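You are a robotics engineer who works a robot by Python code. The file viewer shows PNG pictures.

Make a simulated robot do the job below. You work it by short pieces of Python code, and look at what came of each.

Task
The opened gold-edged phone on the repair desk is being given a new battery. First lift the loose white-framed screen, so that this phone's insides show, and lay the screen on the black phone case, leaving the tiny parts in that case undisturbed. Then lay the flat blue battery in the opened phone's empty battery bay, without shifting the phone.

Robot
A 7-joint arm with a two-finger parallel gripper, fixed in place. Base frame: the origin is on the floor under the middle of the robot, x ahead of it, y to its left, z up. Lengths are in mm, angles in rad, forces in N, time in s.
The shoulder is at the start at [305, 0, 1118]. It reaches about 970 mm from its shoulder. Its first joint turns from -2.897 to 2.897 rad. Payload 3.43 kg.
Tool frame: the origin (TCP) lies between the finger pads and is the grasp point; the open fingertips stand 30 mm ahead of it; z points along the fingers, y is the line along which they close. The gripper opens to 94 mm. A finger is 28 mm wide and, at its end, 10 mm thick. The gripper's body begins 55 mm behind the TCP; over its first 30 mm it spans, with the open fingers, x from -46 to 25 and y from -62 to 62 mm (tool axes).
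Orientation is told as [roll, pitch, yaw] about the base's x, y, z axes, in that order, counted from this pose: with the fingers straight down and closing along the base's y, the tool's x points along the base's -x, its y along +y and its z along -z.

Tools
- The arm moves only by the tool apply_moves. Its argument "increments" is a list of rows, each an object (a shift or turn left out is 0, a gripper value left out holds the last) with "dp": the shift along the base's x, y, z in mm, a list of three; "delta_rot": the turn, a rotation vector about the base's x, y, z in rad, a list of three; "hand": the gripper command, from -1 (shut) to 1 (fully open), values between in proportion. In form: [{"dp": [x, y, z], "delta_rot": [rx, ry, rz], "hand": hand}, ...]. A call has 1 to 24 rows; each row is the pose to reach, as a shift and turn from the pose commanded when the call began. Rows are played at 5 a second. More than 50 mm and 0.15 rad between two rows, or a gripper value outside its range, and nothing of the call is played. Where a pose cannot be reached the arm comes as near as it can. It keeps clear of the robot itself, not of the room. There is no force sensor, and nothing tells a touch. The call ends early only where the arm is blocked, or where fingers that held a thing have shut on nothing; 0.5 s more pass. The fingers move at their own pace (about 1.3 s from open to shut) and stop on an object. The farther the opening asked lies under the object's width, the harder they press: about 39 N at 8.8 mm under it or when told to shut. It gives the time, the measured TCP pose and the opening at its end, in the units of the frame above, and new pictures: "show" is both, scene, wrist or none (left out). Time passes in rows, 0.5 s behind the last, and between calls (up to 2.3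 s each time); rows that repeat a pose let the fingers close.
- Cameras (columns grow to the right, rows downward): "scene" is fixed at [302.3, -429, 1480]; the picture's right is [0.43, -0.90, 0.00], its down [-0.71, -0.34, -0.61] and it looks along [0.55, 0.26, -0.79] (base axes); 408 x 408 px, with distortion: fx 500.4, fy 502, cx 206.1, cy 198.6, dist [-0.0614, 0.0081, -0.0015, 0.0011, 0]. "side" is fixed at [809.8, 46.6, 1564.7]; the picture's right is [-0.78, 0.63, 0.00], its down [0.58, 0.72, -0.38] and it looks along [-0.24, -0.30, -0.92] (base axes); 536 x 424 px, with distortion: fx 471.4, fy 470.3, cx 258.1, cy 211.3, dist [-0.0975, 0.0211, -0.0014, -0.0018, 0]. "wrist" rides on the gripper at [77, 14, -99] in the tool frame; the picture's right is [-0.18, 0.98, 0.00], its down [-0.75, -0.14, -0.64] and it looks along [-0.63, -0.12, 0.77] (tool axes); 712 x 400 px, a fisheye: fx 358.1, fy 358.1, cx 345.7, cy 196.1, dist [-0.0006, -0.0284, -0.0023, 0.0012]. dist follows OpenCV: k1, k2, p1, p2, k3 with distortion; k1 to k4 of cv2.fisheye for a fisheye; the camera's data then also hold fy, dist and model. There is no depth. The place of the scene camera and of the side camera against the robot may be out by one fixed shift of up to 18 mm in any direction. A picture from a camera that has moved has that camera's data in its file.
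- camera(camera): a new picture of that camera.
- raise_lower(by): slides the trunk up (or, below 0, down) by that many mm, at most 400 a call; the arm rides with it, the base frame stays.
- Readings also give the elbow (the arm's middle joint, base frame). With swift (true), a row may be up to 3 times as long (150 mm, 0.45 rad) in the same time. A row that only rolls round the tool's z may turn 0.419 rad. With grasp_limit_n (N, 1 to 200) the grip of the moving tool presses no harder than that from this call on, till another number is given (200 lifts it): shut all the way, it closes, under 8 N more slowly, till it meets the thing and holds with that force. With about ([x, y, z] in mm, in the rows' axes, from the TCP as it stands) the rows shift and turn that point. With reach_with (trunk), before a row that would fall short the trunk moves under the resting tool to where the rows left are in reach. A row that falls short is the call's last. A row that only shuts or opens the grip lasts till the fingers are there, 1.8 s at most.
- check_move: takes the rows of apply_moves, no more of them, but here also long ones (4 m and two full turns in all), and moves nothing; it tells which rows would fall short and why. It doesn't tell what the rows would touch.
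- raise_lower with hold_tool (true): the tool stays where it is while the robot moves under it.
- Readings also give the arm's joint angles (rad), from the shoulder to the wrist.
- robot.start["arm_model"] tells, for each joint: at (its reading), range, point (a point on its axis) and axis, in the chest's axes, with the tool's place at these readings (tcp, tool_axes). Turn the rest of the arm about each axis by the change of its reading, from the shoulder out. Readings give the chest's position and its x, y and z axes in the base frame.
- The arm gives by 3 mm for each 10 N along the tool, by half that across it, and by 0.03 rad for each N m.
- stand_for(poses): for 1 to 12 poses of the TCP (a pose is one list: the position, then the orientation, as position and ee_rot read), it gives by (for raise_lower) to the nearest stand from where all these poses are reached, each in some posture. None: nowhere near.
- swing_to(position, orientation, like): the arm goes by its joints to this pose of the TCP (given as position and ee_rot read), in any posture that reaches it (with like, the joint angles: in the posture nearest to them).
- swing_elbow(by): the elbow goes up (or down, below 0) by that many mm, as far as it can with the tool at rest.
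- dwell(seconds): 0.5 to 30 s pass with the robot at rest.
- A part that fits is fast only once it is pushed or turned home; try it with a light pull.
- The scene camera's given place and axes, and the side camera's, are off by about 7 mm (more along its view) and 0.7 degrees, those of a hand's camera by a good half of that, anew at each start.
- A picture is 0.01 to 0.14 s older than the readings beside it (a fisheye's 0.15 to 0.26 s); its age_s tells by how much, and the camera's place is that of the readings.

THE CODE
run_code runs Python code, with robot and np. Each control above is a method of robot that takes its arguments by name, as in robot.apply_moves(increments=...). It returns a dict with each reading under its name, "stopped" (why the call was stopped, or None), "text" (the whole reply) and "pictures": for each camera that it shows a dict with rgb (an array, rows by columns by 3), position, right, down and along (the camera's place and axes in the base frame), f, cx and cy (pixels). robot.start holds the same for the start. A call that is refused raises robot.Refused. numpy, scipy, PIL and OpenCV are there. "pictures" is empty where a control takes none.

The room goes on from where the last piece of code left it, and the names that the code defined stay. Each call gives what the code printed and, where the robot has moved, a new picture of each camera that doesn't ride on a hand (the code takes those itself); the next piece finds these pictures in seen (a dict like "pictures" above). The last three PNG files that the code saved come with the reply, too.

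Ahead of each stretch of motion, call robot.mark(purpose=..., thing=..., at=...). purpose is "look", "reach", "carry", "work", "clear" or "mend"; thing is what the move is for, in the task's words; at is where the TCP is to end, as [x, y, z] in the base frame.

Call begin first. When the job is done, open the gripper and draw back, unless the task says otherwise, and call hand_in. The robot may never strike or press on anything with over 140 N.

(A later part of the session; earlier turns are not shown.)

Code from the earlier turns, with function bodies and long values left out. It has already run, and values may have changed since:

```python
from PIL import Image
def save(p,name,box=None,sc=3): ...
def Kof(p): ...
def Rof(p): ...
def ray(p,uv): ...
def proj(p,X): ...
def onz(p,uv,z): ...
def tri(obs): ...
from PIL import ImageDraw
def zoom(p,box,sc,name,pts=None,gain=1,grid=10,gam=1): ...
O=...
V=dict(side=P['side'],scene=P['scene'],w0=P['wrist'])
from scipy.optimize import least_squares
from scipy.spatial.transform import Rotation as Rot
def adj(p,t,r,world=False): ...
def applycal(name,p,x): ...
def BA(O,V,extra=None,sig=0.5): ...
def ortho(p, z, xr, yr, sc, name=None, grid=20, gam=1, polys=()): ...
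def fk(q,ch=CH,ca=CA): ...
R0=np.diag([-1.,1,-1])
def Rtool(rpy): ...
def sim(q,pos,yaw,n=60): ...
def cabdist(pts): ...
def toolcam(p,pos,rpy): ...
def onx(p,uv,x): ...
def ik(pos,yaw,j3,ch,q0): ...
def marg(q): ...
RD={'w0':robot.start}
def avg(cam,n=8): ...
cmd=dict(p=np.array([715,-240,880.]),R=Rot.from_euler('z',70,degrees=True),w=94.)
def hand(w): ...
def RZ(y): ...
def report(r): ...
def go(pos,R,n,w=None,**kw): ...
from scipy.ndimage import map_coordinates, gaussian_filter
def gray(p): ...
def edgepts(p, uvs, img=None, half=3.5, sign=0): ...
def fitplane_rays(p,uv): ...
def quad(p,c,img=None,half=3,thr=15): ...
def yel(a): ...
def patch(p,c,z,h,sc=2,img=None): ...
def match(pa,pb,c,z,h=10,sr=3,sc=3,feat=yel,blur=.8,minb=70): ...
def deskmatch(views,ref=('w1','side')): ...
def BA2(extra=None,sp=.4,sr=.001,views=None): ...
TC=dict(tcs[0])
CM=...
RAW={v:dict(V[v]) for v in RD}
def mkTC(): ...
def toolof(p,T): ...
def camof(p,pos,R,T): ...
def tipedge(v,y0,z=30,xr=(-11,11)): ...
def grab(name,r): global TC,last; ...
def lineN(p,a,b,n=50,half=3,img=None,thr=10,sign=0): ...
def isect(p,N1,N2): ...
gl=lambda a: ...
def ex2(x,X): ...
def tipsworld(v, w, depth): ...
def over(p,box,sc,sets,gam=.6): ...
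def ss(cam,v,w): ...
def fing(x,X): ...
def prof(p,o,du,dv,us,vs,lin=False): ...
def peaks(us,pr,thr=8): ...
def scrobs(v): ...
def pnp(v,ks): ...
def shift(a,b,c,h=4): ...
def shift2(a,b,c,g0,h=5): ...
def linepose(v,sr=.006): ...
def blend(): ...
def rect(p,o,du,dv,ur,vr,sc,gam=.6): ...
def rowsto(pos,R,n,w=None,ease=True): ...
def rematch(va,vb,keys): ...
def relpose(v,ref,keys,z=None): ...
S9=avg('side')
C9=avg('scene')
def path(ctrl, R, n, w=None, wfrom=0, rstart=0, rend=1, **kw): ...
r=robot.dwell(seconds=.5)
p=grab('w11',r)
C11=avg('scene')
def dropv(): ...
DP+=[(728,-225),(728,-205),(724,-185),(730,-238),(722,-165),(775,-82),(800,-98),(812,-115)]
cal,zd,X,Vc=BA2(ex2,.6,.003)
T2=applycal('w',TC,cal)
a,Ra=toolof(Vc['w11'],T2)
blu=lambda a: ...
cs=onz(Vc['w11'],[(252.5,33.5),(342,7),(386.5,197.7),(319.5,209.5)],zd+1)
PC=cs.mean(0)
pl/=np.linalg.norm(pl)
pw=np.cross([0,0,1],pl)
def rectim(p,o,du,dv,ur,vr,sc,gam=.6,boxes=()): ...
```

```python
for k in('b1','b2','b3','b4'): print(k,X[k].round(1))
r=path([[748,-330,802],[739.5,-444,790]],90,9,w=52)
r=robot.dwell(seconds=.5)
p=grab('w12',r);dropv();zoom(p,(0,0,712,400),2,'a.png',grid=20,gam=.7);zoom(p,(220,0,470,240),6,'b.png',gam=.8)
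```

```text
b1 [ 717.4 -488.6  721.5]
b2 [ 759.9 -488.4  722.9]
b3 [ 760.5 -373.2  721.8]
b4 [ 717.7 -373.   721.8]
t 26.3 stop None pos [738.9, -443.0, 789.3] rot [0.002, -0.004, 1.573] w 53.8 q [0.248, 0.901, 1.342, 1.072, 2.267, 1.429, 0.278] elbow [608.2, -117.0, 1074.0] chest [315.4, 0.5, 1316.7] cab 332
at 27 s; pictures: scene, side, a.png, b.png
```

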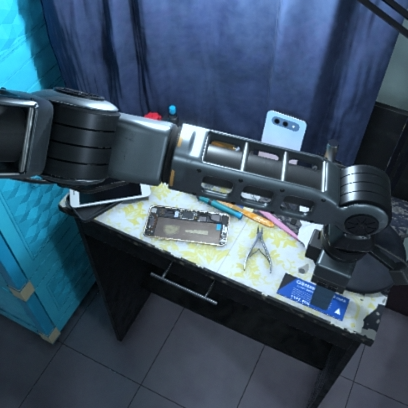

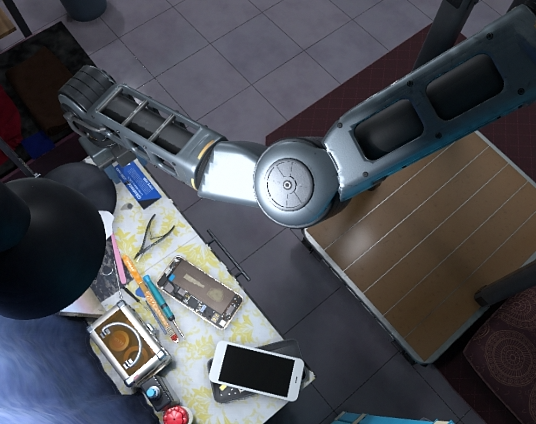

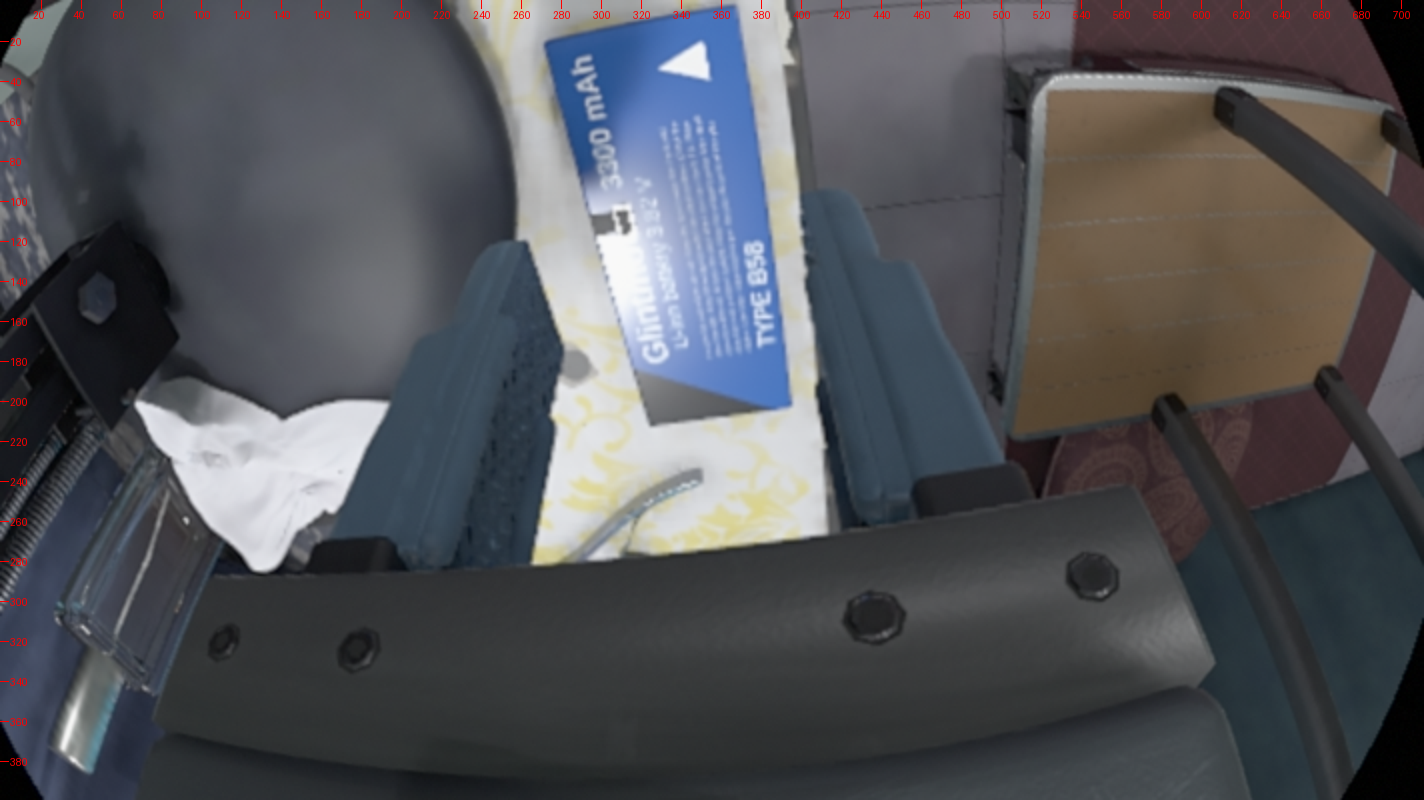

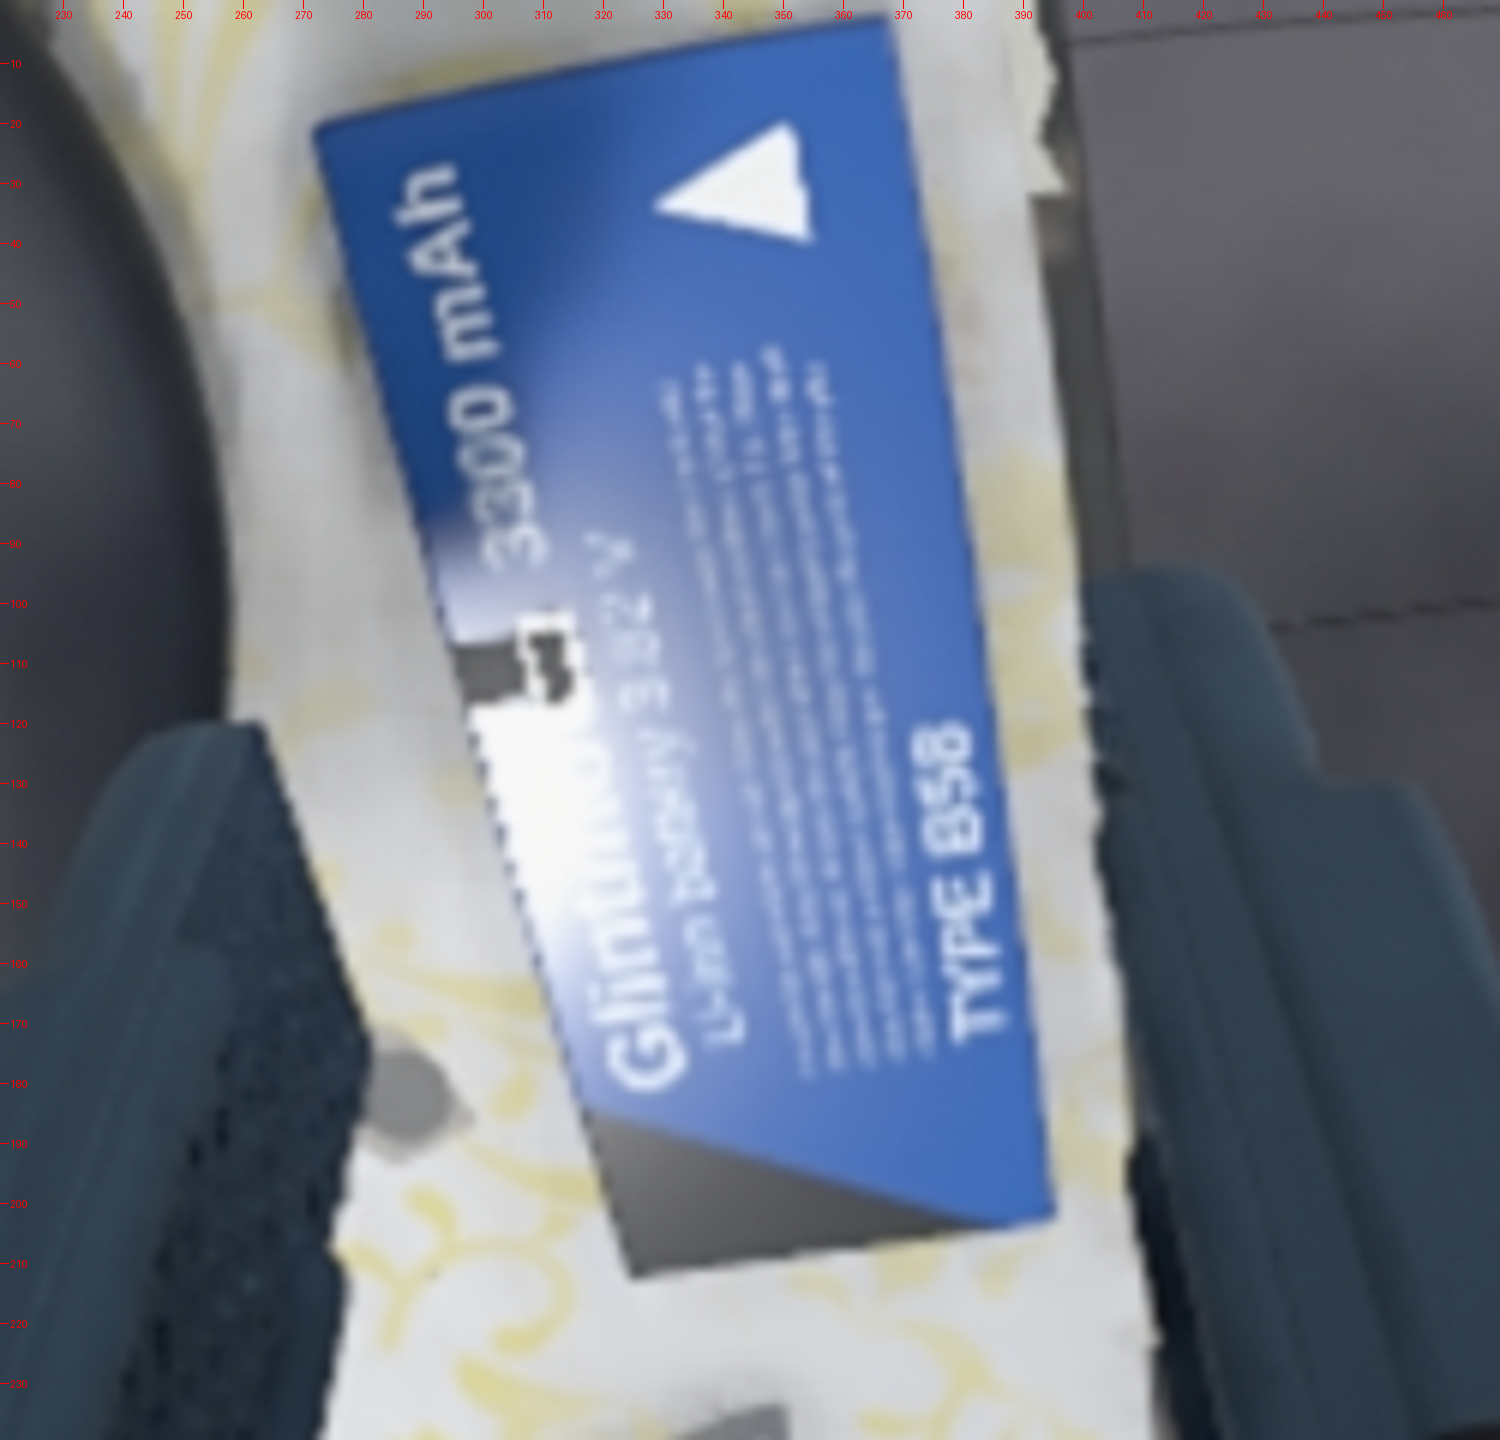

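```python
print(last['gripper_width'])
DP+=[(775,-372),(772,-358),(760,-352),(728,-345),(735,-335),(724,-358),(770,-345)]
deskmatch(['side','scene','w0','side9','scene9','w12'],ref=('w12',))
print({k:list(o) for k,o in O.items() if 'w12' in o})
def feat(k,uv,z,h,views,ref='w12',ft=gl,blur=1):
    O[k]={ref:uv}
    for it in range(2):
        c=onz(Vc[ref],uv,z)
        for v in views:
            m=match(Vc[ref],Vc[v],c,z,h=h,sr=3,sc=4,feat=ft,blur=blur,minb=0)
            if m is not None and m[1]>.9: O[k][v]=tuple(proj(Vc[v],m[0]))
        if len(O[k])>1: z=tri([(Vc[v],u) for v,u in O[k].items()])[0][2]
vs=['side9','scene9','w0']
feat('qtri',(344,31),zd+2,7,vs);feat('qtype',(372,146),zd+2,5,vs);feat('qtxt',(345,64),zd+2,8,vs);feat('qtxt2',(362,176),zd+2,6,vs);feat('qG',(330,178),zd+2,5,vs)
cb,inl=quad(V['w12'],[(367.5,2),(271,20.5),(324.5,212.5),(395.5,202.5)],img=V['w12']['rgb'][...,0],thr=8);print(cb,inl)
cal,zd,X,Vc=BA2(ex2,.6,.003);T2=applycal('w',TC,cal)
a,Ra=toolof(Vc['w12'],T2);print(a,((Ra*cmd['R'].inv()).as_rotvec()*1e3).round(1))
for k in('qtri','qtype','qtxt','qtxt2','qG','gray'):
    if k in X: print(k,X[k].round(2),list(O[k]))
Bq=onz(Vc['w12'],cb,zd+2.5);print(Bq,Bq.mean(0),[np.linalg.norm(Bq[i]-Bq[i-1]).round(2) for i in range(4)]);bl=Bq[0]+Bq[1]-Bq[2]-Bq[3];print(np.degrees(np.arctan2(bl[1],bl[0])))
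BC=Bq.mean(0)
ortho(Vc['w12'],zd+2.5,(690,830),(-510,-350),6,'a.png',grid=10,gam=.7,polys=[[BC+[b,a,0] for a,b in((-14,26),(14,26),(14,37),(-14,37))]])
for v,y0 in(('w12',-27),('w12',27)):
    y,st=tipedge(v,y0);print(v,np.median(y),y[::3],st[::3])
```

```text
51.0
{'d23': ['side', 'scene', 'w0', 'side9', 'scene9', 'w12'], 'd20': ['w12', 'scene', 'w0', 'side9', 'scene9'], 'd49': ['w12', 'w0'], 'd50': ['w12', 'scene', 'w0', 'side9', 'scene9'], 'd51': ['w12'], 'd52': ['w12', 'w0'], 'd53': ['w12', 'scene', 'w0', 'side9', 'scene9'], 'd54': ['w12', 'w0'], 'd55': ['w12']}
[[368.04    1.303]
 [270.257  20.326]
 [326.068 212.437]
 [395.75  203.332]] [np.int64(56), np.int64(37), np.int64(60), np.int64(60)]
cost 116.5 n 434 wcal [4.13 0.93 8.16] [-4.1  2.5 -1. ] zd 720.18 0.48
  w0 [-0.3   0.09 -0.38] [ 0.5 -0.2 -0.5]
  w1 [ 1.73 -0.32 -0.08] [ 0.2  1.  -3.3]
  w2 [ 0.15 -0.05  0.73] [-3.5 -2.6  2. ]
  w3 [-0.51 -0.25  0.65] [-0.4 -3.7  6.2]
  w7 [-0.12  1.02 -0.16] [ 1.1  4.  -0.6]
  w8 [-0.01 -0.24 -0.48] [-1.4 -1.5 -2.5]
  w11 [-0.07  0.22 -0.18] [ 1.   1.1 -0.6]
  w12 [-0.2  -0.23  0.03] [ 0.1  0.2 -0.4]
[ 738.709 -443.326  788.719] [-4.3  0.7  1.9]
qtri [ 729.57 -476.96  723.8 ] ['w12', 'side9', 'scene9', 'w0']
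qtype [ 726.26 -414.86  723.6 ] ['w12', 'side9', 'scene9']
qtxt2 [ 734.19 -396.46  723.42] ['w12', 'side9', 'scene9']
qG [ 751.89 -398.15  723.25] ['w12', 'side9', 'scene9', 'w0']
gray [ 777.6  -397.59  720.09] ['side', 'scene', 'w0']
[[ 716.969 -488.535  722.679]
 [ 760.455 -488.637  722.679]
 [ 759.749 -372.746  722.679]
 [ 717.675 -372.414  722.679]] [ 738.712 -430.583  722.679] [np.float64(116.12), np.float64(43.49), np.float64(115.89), np.float64(42.08)]
-90.00018073660058
w12 -26.5 [-26.56 -26.6  -26.61 -26.52 -26.49 -26.5  -26.48 -26.38 -26.39 -26.48] [59. 64. 67. 65. 65. 63. 63. 59. 55. 46.]
w12 26.03 [25.83 25.68 25.56 26.11 25.96 26.03 26.04 26.29 26.03 26.25] [63. 50. 49. 44. 54. 49. 48. 46. 63. 50.]
at 27 s; pictures: a.png
```

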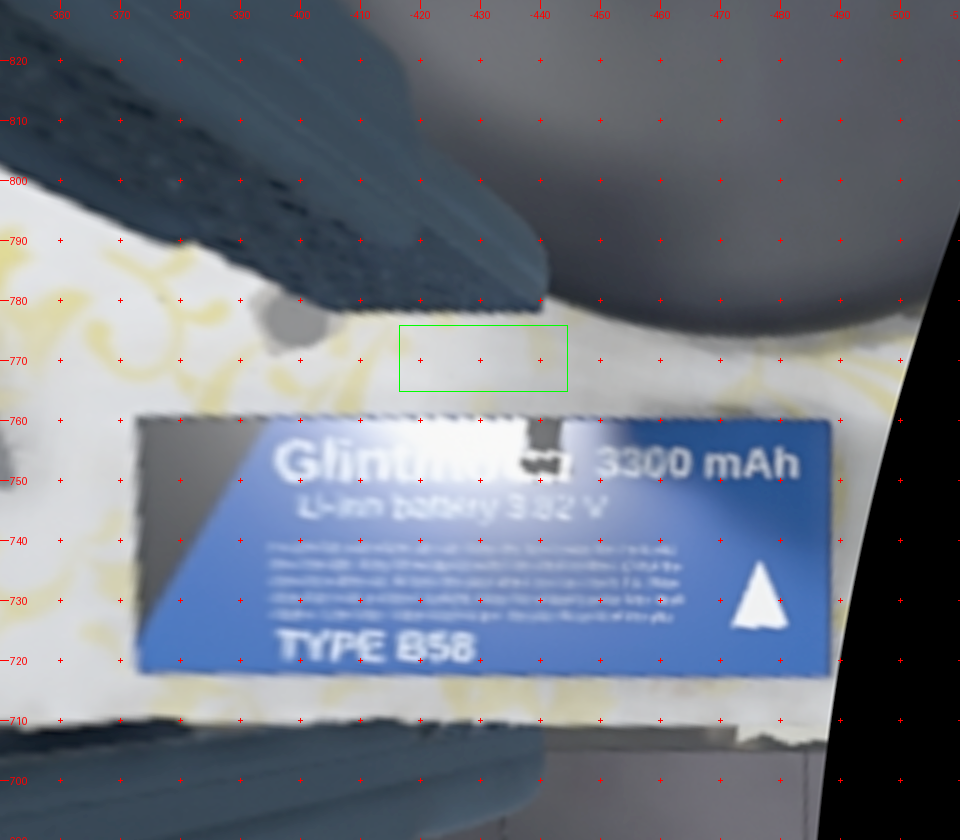

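```python
robot.mark(purpose='reach',thing='flat blue battery',at=[739.5,-430.5,752])
r=path([[739.6,-430.5,772],[739.6,-430.5,762],[739.6,-430.5,752.2]],89.65,6)
r=robot.dwell(seconds=.5);report(r);print(r['chest axes'],RD['w12']['chest axes'])
p=grab('w13',r);dropv();zoom(p,(0,0,712,400),2,'a.png',grid=20,gam=.7)
zb=723.5
BP=[(752,-398),(726,-400),(724,-412),(724,-424),(745,-404),(735,-398),(735,-461),(752,-462),(752,-475),(729,-474),(757,-392),(724,-378)]
def featpose(v,ref,pts,h=4,sr=4,thr=.9,prior=.004):
    obs=[]
    for c in pts:
        m=match(Vc[ref],Vc[v],c,c[2],h=h,sr=sr,sc=5,feat=lambda a:gl(a)-gaussian_filter(gl(a),12),blur=.35,minb=0)
        if m is not None and m[1]>thr: obs.append((np.array(c,float),proj(Vc[v],m[0])))
    q0=camof(RAW[v],CM[v][0],CM[v][1],T2)
    f=lambda x:np.r_[((proj(adj(q0,x[:3],x[3:],True),[o[0] for o in obs])-[o[1] for o in obs])/.2).ravel(),x[:3]/2,x[3:]/prior]
    s=least_squares(f,np.zeros(6),x_scale='jac',loss='soft_l1');q=adj(q0,s.x[:3],s.x[3:],True);a,Ra=toolof(q,T2)
    print(v,len(obs),round(s.cost,1),a.round(2),(a-CM[v][0]).round(2),((Ra*CM[v][1].inv()).as_rotvec()*1e3).round(1),'tips over desk',round(a[2]-30-zd,2));return q
Vc['w13']=featpose('w13','w12',[(*c,zb) for c in BP])
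```

```text
t 28.3 stop None pos [739.6, -432.1, 751.0] rot [0.001, 0.003, 1.563] w 51.0 q [0.243, 0.864, 1.365, 1.012, 2.281, 1.351, 0.319] elbow [599.4, -109.8, 1063.7] chest [315.4, 0.6, 1316.7] cab 331
t 28.8 stop None pos [739.5, -432.2, 750.9] rot [0.001, 0.003, 1.563] w 51.0 q [0.243, 0.862, 1.365, 1.012, 2.281, 1.351, 0.319] elbow [599.4, -109.8, 1063.7] chest [315.4, 0.6, 1316.7] cab 331
[[1.0, 0.0, -0.0078], [0.0, 1.0, 0.0004], [0.0078, -0.0004, 1.0]] [[1.0, -0.0001, -0.0078], [0.0001, 1.0, 0.0005], [0.0078, -0.0005, 1.0]]
w13 6 2.9 [ 738.81 -430.44  750.81] [-0.79  0.06 -1.39] [2.5 1.5 1. ] tips over desk 0.63
at 29 s; pictures: scene, side, a.png
```

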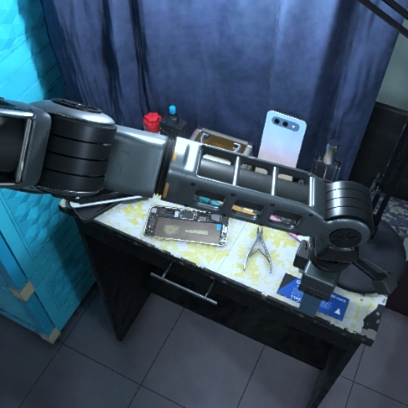

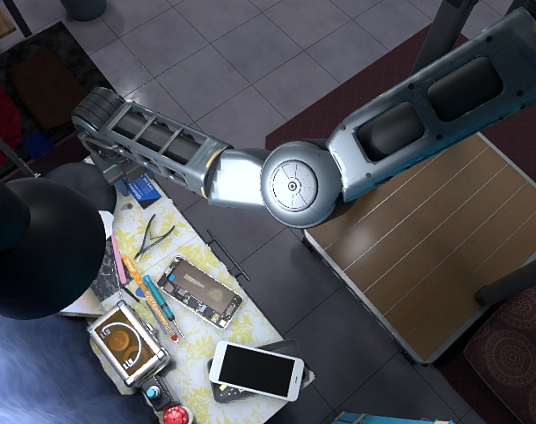

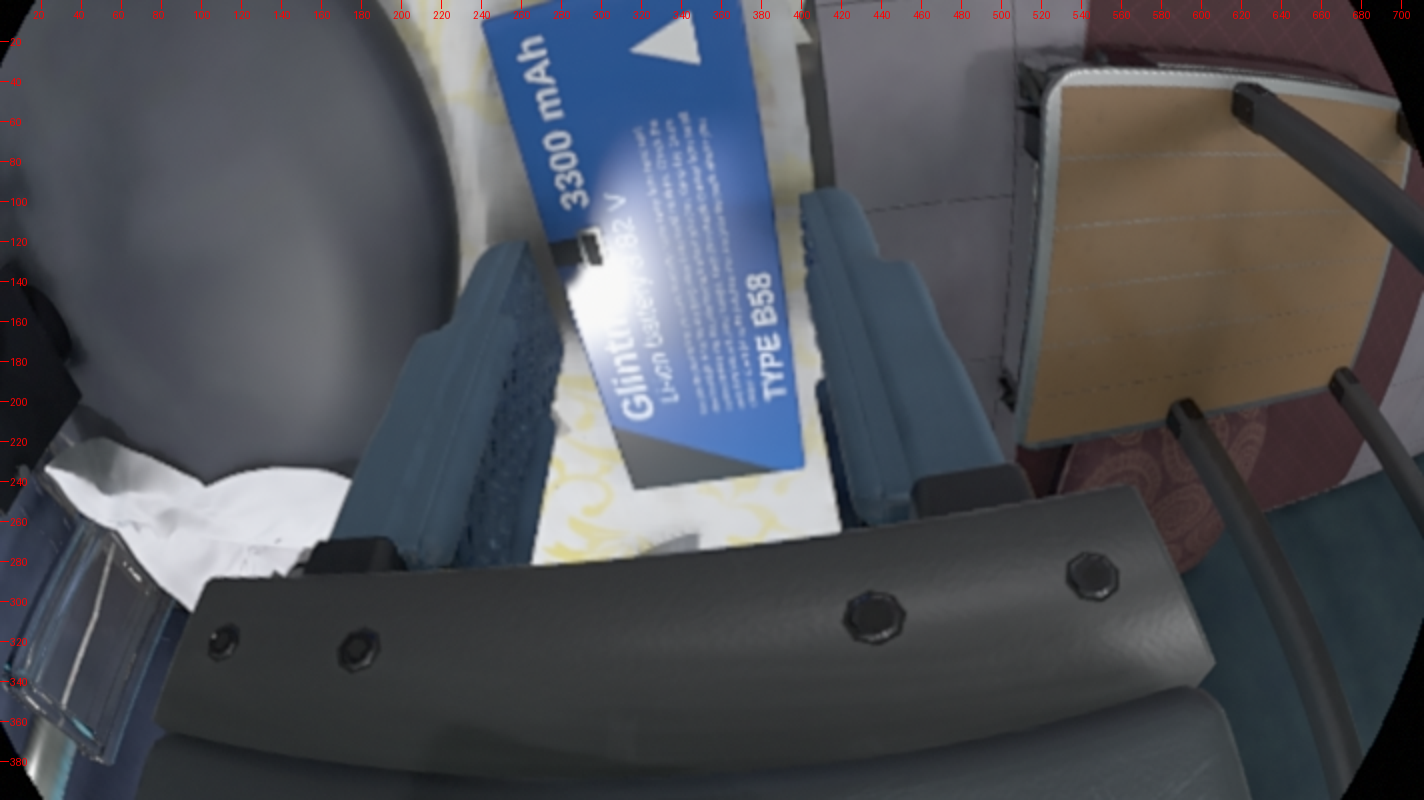

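```python
r=robot.apply_moves(increments=[dict(dp=[0,0,.4],hand=-1),dict(dp=[0,0,.4],hand=-1)],grasp_limit_n=6);cmd['p']=cmd['p']+[0,0,.4];report(r)
if r['gripper_width']>43.5: r=robot.dwell(seconds=.7);report(r)
if 39<r['gripper_width']<44:
    robot.mark(purpose='carry',thing="flat blue battery into the opened phone's battery bay",at=[764.8,-179.8,756])
    r=path([[739.6,-430.5,770],[741,-422,778]],90,5)
    r=robot.dwell(seconds=.5)
p=grab('w14',r);dropv();zoom(p,(0,0,712,400),2,'a.png',grid=20,gam=.7);zoom(p,(210,0,450,260),6,'b.png',gam=.8)
```

```text
t 30.2 stop None pos [739.4, -432.2, 751.5] rot [0.003, 0.003, 1.563] w 42.9 q [0.243, 0.864, 1.365, 1.012, 2.278, 1.353, 0.319] elbow [599.4, -109.8, 1063.7] chest [315.4, 0.6, 1316.7] cab 331
t 31.6 stop None pos [740.7, -421.8, 778.5] rot [0.003, 0.002, 1.575] w 43.0 q [0.182, 0.874, 1.377, 1.119, 2.279, 1.419, 0.284] elbow [605.1, -95.5, 1061.4] chest [315.4, 0.6, 1316.7] cab 318
at 32 s; pictures: scene, side, a.png, b.png
```

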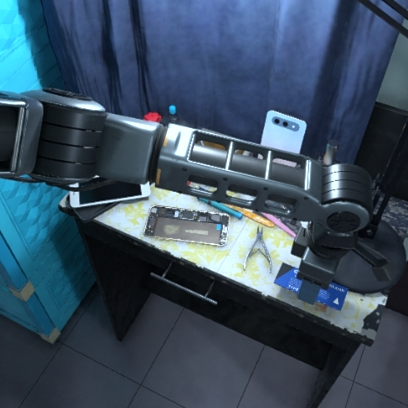

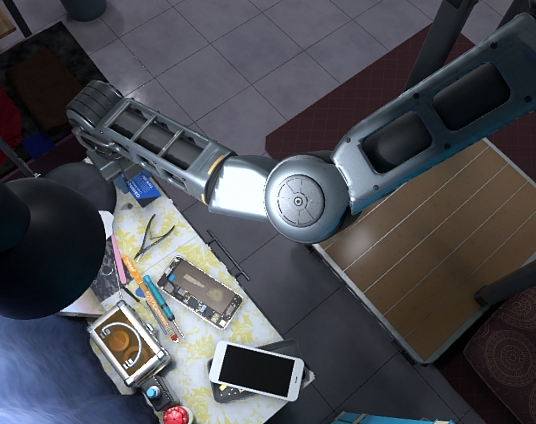

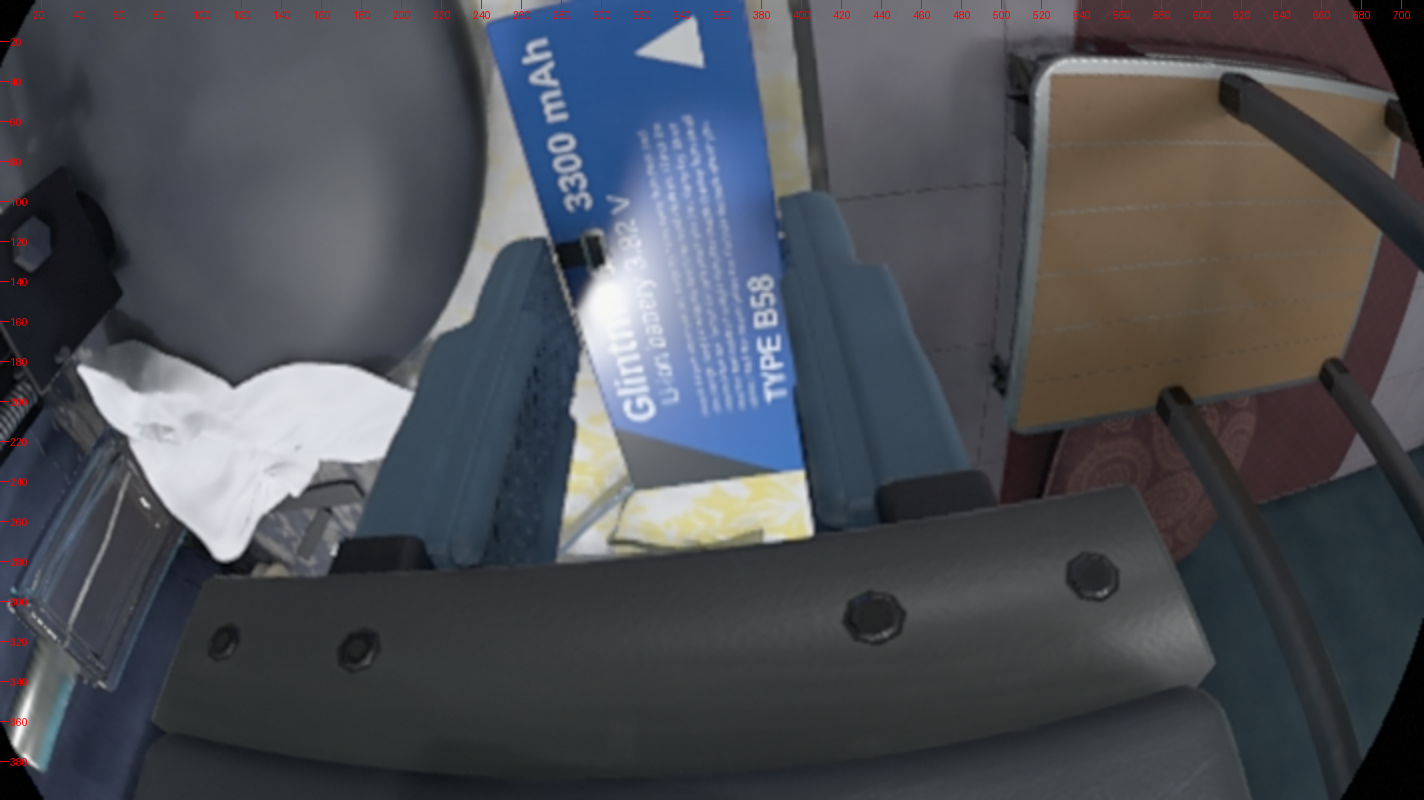

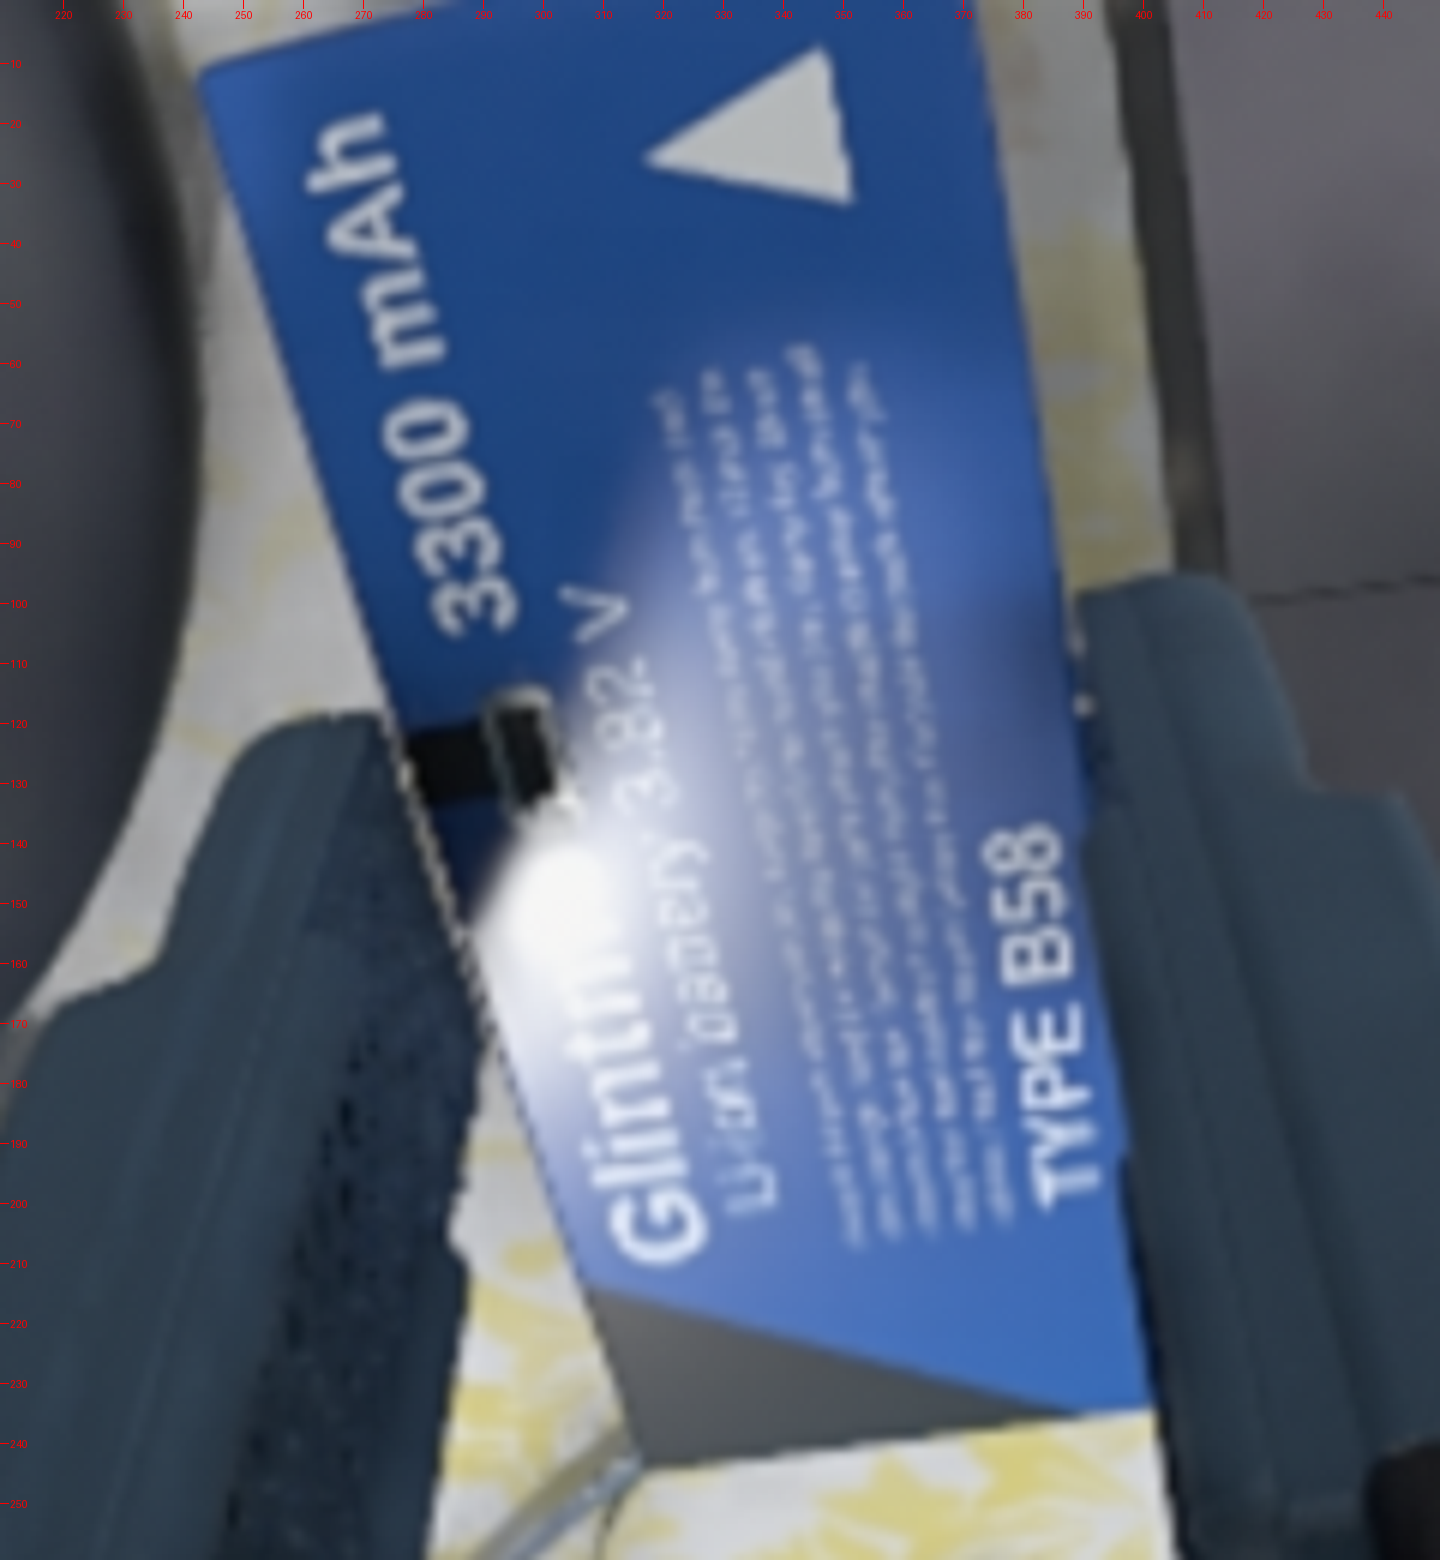

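```python
def inhand(v):
    sv=(Vc[v],CM[v]);CM[v]=CM['w13'];Vc[v]=dict(Vc['w13']);Vc[v]['rgb']=RAW[v]['rgb']
    q=featpose(v,'w13',[(*c,zb) for c in BP+[(752,-452),(745,-415),(735,-410),(727,-478),(733,-476)]],h=3.5,sr=3,prior=.02);Vc[v],CM[v]=sv
    return q
qb_=inhand('w14')
bc=np.array([739,-431,zb]);bl=np.array([-.005,-1,0]);bw=np.cross([0,0,1],bl)
for nm,q in(('w12',Vc['w12']),('w13',Vc['w13']),('w14',qb_)):
    for ur in((-55,-42),(25,45)):
        us=np.arange(17,25,.05);a=peaks(us,prof(q,bc,bw,bl,us,np.arange(*ur,.5)),30);us=np.arange(-25,-17,.05);print(nm,ur,a,peaks(us,prof(q,bc,bw,bl,us,np.arange(*ur,.5)),30))
    us=np.arange(53,59,.05);a=peaks(us,prof(q,bc,bl,bw,us,np.arange(15,20,.5)),30);us=np.arange(-62,-53,.05);print(nm,'ends',a,peaks(us,prof(q,bc,bl,bw,us,np.arange(-10,15,.5)),30))
q=Vc['w11'];PC[2]=zd+1.2;print('cam',(q['position']-PC)@np.array([pl,pw,[0,0,1]]).T)
for ur in((-55,-35),(-35,-20),(35,50)):
    us=np.arange(19,28,.05);a=peaks(us,prof(q,PC,pw,pl,us,np.arange(*ur,.5)),5);us=np.arange(-29,-18,.05);b=peaks(us,prof(q,PC,pw,pl,us,np.arange(*ur,.5)),5)
    us=np.arange(41,52,.05);print(ur,a,b,peaks(us,prof(q,PC,pw,pl,us,np.arange(*ur,.5)),10))
for vr in((-18,-5),(1,10)):
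    us=np.arange(55,63,.05);a=peaks(us,prof(q,PC,pl,pw,us,np.arange(*vr,.5)),8);us=np.arange(-65,-55,.05);print(vr,'ends',a,peaks(us,prof(q,PC,pl,pw,us,np.arange(*vr,.5)),5))
for v in('side9','scene9'):
    q=Vc[v];print(v,(q['position']-PC)@np.array([pl,pw,[0,0,1]]).T)
    for ur in((-55,-20),(20,50)):
        us=np.arange(-29,-18,.05);b=peaks(us,prof(q,PC,pw,pl,us,np.arange(*ur,.5)),5);us=np.arange(40,52,.05);print(ur,b,peaks(us,prof(q,PC,pw,pl,us,np.arange(*ur,.5)),5))
```

```text
w14 10 38.0 [ 739.29 -431.23  751.18] [-0.31 -0.73 -1.02] [5.2 7.5 6.2] tips over desk 1.01
w12 (-55, -42) [(21.45, 86)] [(-21.65, -68)]
w12 (25, 45) [(21.35, 54)] [(-21.75, -71)]
w12 ends [(57.75, 68)] [(-57.7, -75)]
w13 (-55, -42) [(21.35, 106)] [(-21.6, -77)]
w13 (25, 45) [(21.35, 48)] [(-21.5, -58)]
w13 ends [(57.5, 80)] [(-57.7, -81)]
w14 (-55, -42) [(21.35, 78)] [(-20.85, 68)]
w14 (25, 45) [(21.2, 107)] [(-21.55, -54)]
w14 ends [(57.45, 116)] [(-57.9, -82)]
cam [ 88.538 -30.397 170.75 ]
(-55, -35) [(22.0, -18), (25.5, 15)] [(-26.6, -23), (-23.6, -31)] [(43.6, -17), (44.95, 30), (47.35, 57)]
(-35, -20) [(22.05, -17), (23.25, 6), (25.55, 51)] [(-26.35, -17), (-25.8, -17), (-23.45, -28)] [(43.75, -25), (45.1, 49), (47.5, 63)]
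(35, 50) [(23.25, -80), (24.4, 49), (26.15, -5)] [(-25.1, 44), (-23.1, -67), (-21.9, 5)] [(43.8, -73), (45.4, 129), (46.5, -30), (47.45, 74), (48.6, -52)]
(-18, -5) ends [(59.4, -20), (60.45, 51), (62.45, -14)] [(-61.0, -13), (-59.15, 23)]
(1, 10) ends [(59.55, -64)] [(-61.5, -13), (-59.4, 28)]
side9 [-194.718  109.712  841.465]
(-55, -20) [(-28.2, -7), (-26.0, 33), (-23.7, -70), (-21.25, 12)] [(43.45, 61), (46.2, -36), (48.8, 9)]
(20, 50) [(-27.5, -7), (-25.6, 24), (-23.3, -65), (-20.85, 11)] [(41.4, -25), (43.75, 89), (46.3, -41), (48.55, 8)]
scene9 [ 104.273 -505.794  764.052]
(-55, -20) [(-28.05, -10), (-24.55, 9), (-20.8, -22)] [(40.9, -6), (44.85, 39), (49.65, 26)]
(20, 50) [(-25.95, -22), (-23.0, 37), (-20.05, -27)] [(45.45, 45), (48.95, -15)]
at 32 s; pictures: none, as the robot has not moved
```

```python
a,Ra=toolof(qb_,T2);Rt=Ra.as_matrix()@R0
b_t=Rt.T@(bc-.15*bw-.2*bl-a);d_=bl-.002*bw;bl_t=Rt.T@d_/np.linalg.norm(d_);bn_t=Rt.T@[0,0,1.];print(b_t,bl_t,bn_t)
BAY=PC+.35*pl-.25*pw;bdir=pl+.005*pw;bdir/=np.linalg.norm(bdir);bwid=np.cross([0,0,1],bdir)
angb=np.degrees(np.arctan2(bdir[1],bdir[0]))
def target(z):
    v=R0@bl_t;yaw=angb-np.degrees(np.arctan2(v[1],v[0]));yaw%=360;pos=BAY-RZ(yaw).apply(R0@b_t);pos[2]=z;return pos,yaw
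pos,yaw=target(762);print(pos,yaw)
r=path([[746,-370,785],[pos[0],pos[1]-10,785],pos],yaw,12,rend=.9)
r=robot.dwell(seconds=.5);report(r)
p=grab('w15',r);dropv();zoom(p,(0,0,712,400),2,'a.png',grid=20,gam=.7);zoom(p,(170,0,450,270),5,'b.png',gam=.7)
```

```text
[-0.284  0.234 27.689] [ 1.     0.007 -0.005] [-0.005  0.008 -1.   ]
[ 764.981 -180.406  762.   ] 107.96508889466293
t 35.2 stop None pos [765.7, -180.2, 760.6] rot [0.001, 0.0, 1.881] w 43.0 q [-0.569, 0.703, 1.59, 1.553, 2.445, 1.541, 0.257] elbow [546.0, 107.2, 1010.7] chest [316.5, -0.1, 1316.0] cab 148
t 35.7 stop None pos [765.8, -180.7, 760.6] rot [-0.001, 0.0, 1.881] w 43.0 q [-0.567, 0.703, 1.588, 1.552, 2.443, 1.541, 0.257] elbow [546.0, 107.2, 1010.7] chest [316.5, -0.1, 1316.0] cab 148
at 36 s; pictures: scene, side, a.png, b.png
```

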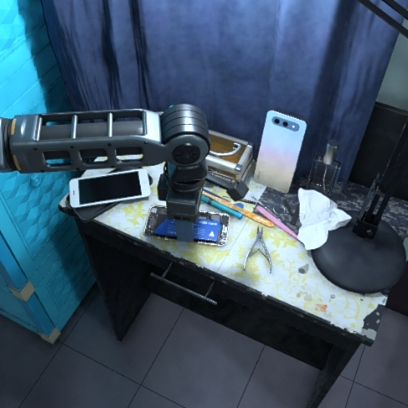

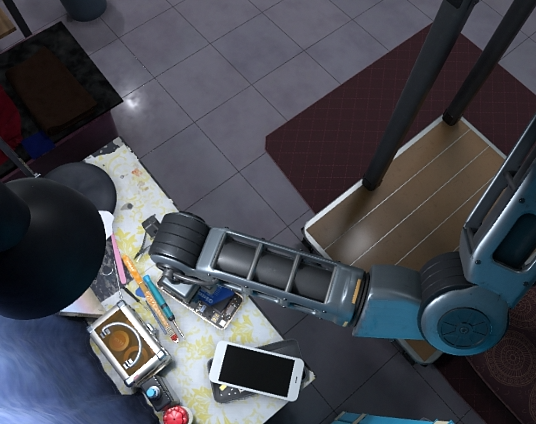

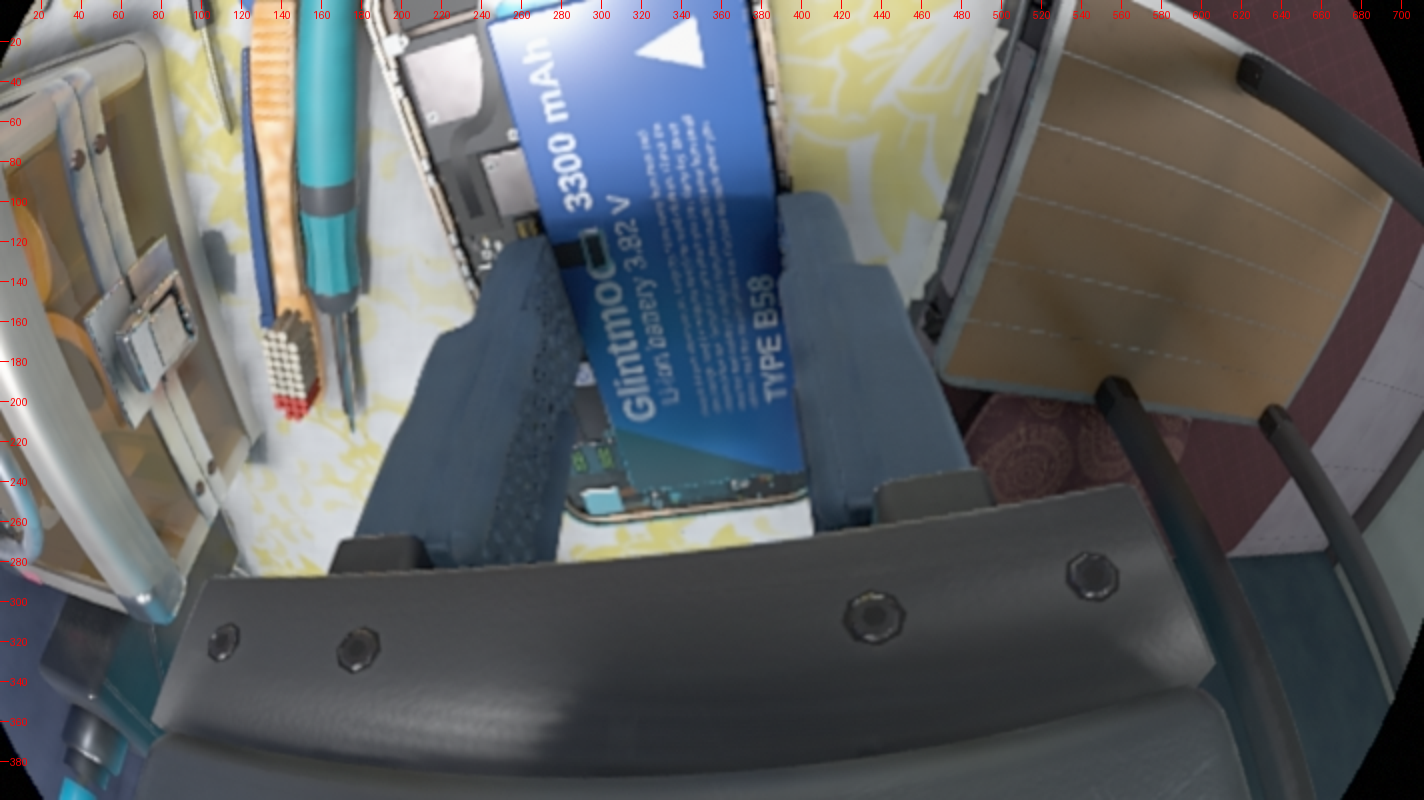

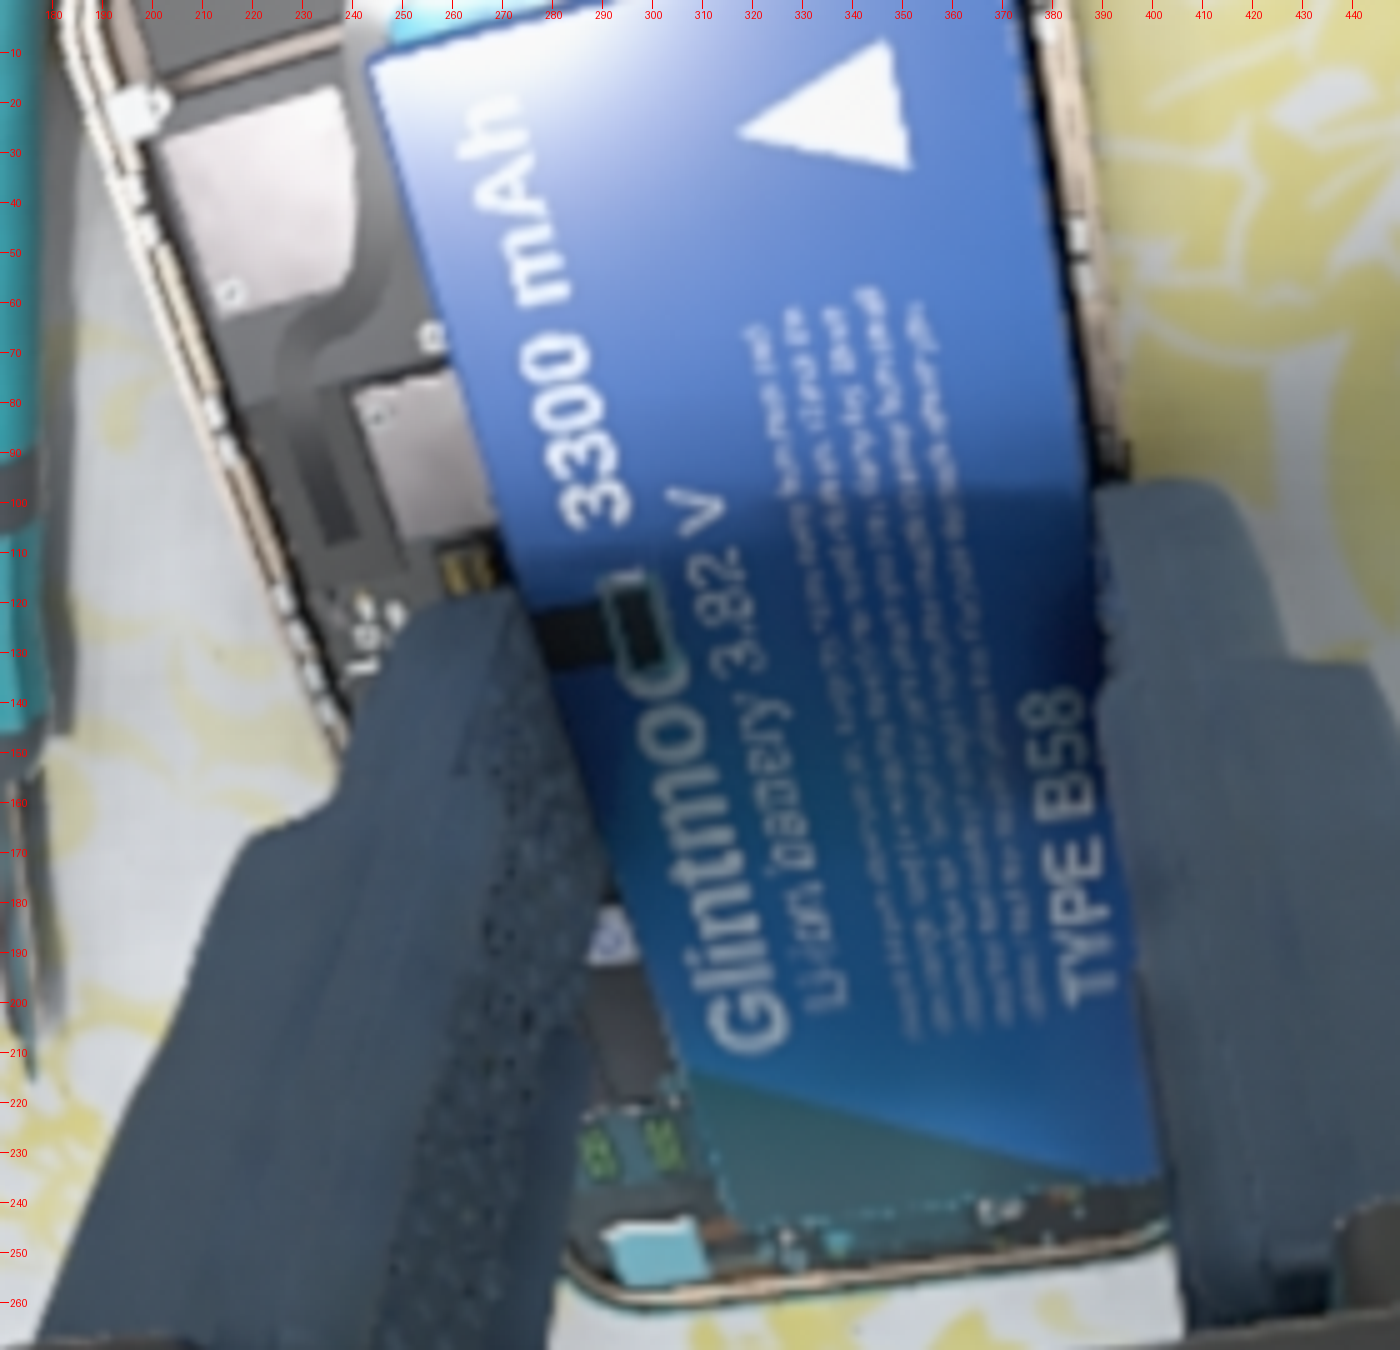

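```python
q=Vc['w11']
FP=[onz(q,uv,zd+h) for uv,h in(((222,56),4),((243,49),4),((231,79),4),((253,92),4),((250,112),3.5),((257,126),4),((296,210),4),((307,208),4),((302,226),4.5),((313,228),4.5),((241,88),3.5),
  ((385,45),0),((400,40),0),((405,62),0),((385,68),0),((420,55),0),((425,35),0),((410,25),0),((392,85),0),((290,246),0),((310,246),0),((335,243),0),((355,245),0),((213,92),0))]
Vc['w15']=featpose('w15','w11',FP,h=4,sr=3,thr=.88)
def offs(v):
    a,Ra=toolof(Vc[v],T2);Rt=Ra.as_matrix()@R0;b=a+Rt@b_t;d=Rt@bl_t
    e=dict(u=(b-BAY)@bdir,v=(b-BAY)@bwid,yaw=np.degrees(np.arcsin(d@bwid)),top=b[2]-zd,tips=a[2]-30-zd);print({k:round(float(x),2) for k,x in e.items()},'normal',Rt@bn_t);return e,b,d
e,b,d=offs('w15')
for c in((345,22),(277,55),(383,195)): print(c,shift2(RAW['w14'],RAW['w15'],c,(0.01,0.01),7))
for v in('w11','w15'):
    o=BAY.copy();o[2]=zd+5.5
    for ur in((18,30),(40,50)):
        us=np.arange(-29,-18,.05);bb=peaks(us,prof(Vc[v],o,bwid,bdir,us,np.arange(*ur,.5)),10);us=np.arange(40,50,.05);print(v,ur,bb,peaks(us,prof(Vc[v],o,bwid,bdir,us,np.arange(*ur,.5)),20))
    us=np.arange(-84,-72,.05);print(v,'end',peaks(us,prof(Vc[v],o,bdir,bwid,us,np.arange(-5,15,.5)),10))
o=BAY.copy();o[2]=zd+4
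Image.fromarray(np.vstack([np.array(rectim(Vc[v],o,bdir,bwid,(-85,85),(-35,55),8,boxes=[(-59.7,59.7,-22.6,22.6)])) for v in('w11','w15')])).save('a.png')
```

```text
w15 12 10.8 [ 765.13 -180.07  761.46] [ 0.15  0.34 -0.54] [-2.2  0.2 -2.6] tips over desk 11.28
{'u': -0.22, 'v': 0.22, 'yaw': -0.15, 'top': 13.59, 'tips': 11.28} normal [-0.009  0.005  1.   ]
(345, 22) (array([-0.188, -0.626]), np.float64(0.041977152158344286))
(277, 55) (array([ 0.083, -0.072]), np.float64(0.15263234601598305))
(383, 195) (array([-0.022,  0.011]), np.float64(0.058586077354182524))
w11 (18, 30) [(-25.2, -34), (-23.15, -44)] [(42.15, -33), (43.45, 104), (44.65, -30), (45.7, 78)]
w11 (40, 50) [(-25.25, 60), (-23.25, -79)] [(41.9, -83), (43.55, 143), (44.6, -35), (45.55, 70), (46.65, -56)]
w11 end [(-79.3, -59), (-77.35, 49), (-75.3, -57)]
w15 (18, 30) [(-25.85, -10), (-24.1, 12), (-23.05, -109), (-21.75, 90)] [(42.25, -51), (43.45, 142), (44.65, -91), (45.5, 125)]
w15 (40, 50) [(-27.65, 71), (-26.25, -44), (-25.4, 126), (-24.6, -27), (-24.1, 29), (-23.05, -207), (-21.7, 115)] [(41.3, -114), (42.25, -68), (43.5, 173), (44.7, -122), (45.45, 140), (46.55, -87)]
w15 end [(-78.95, -70), (-77.1, 50), (-75.25, -49)]
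at 36 s; pictures: a.png
```

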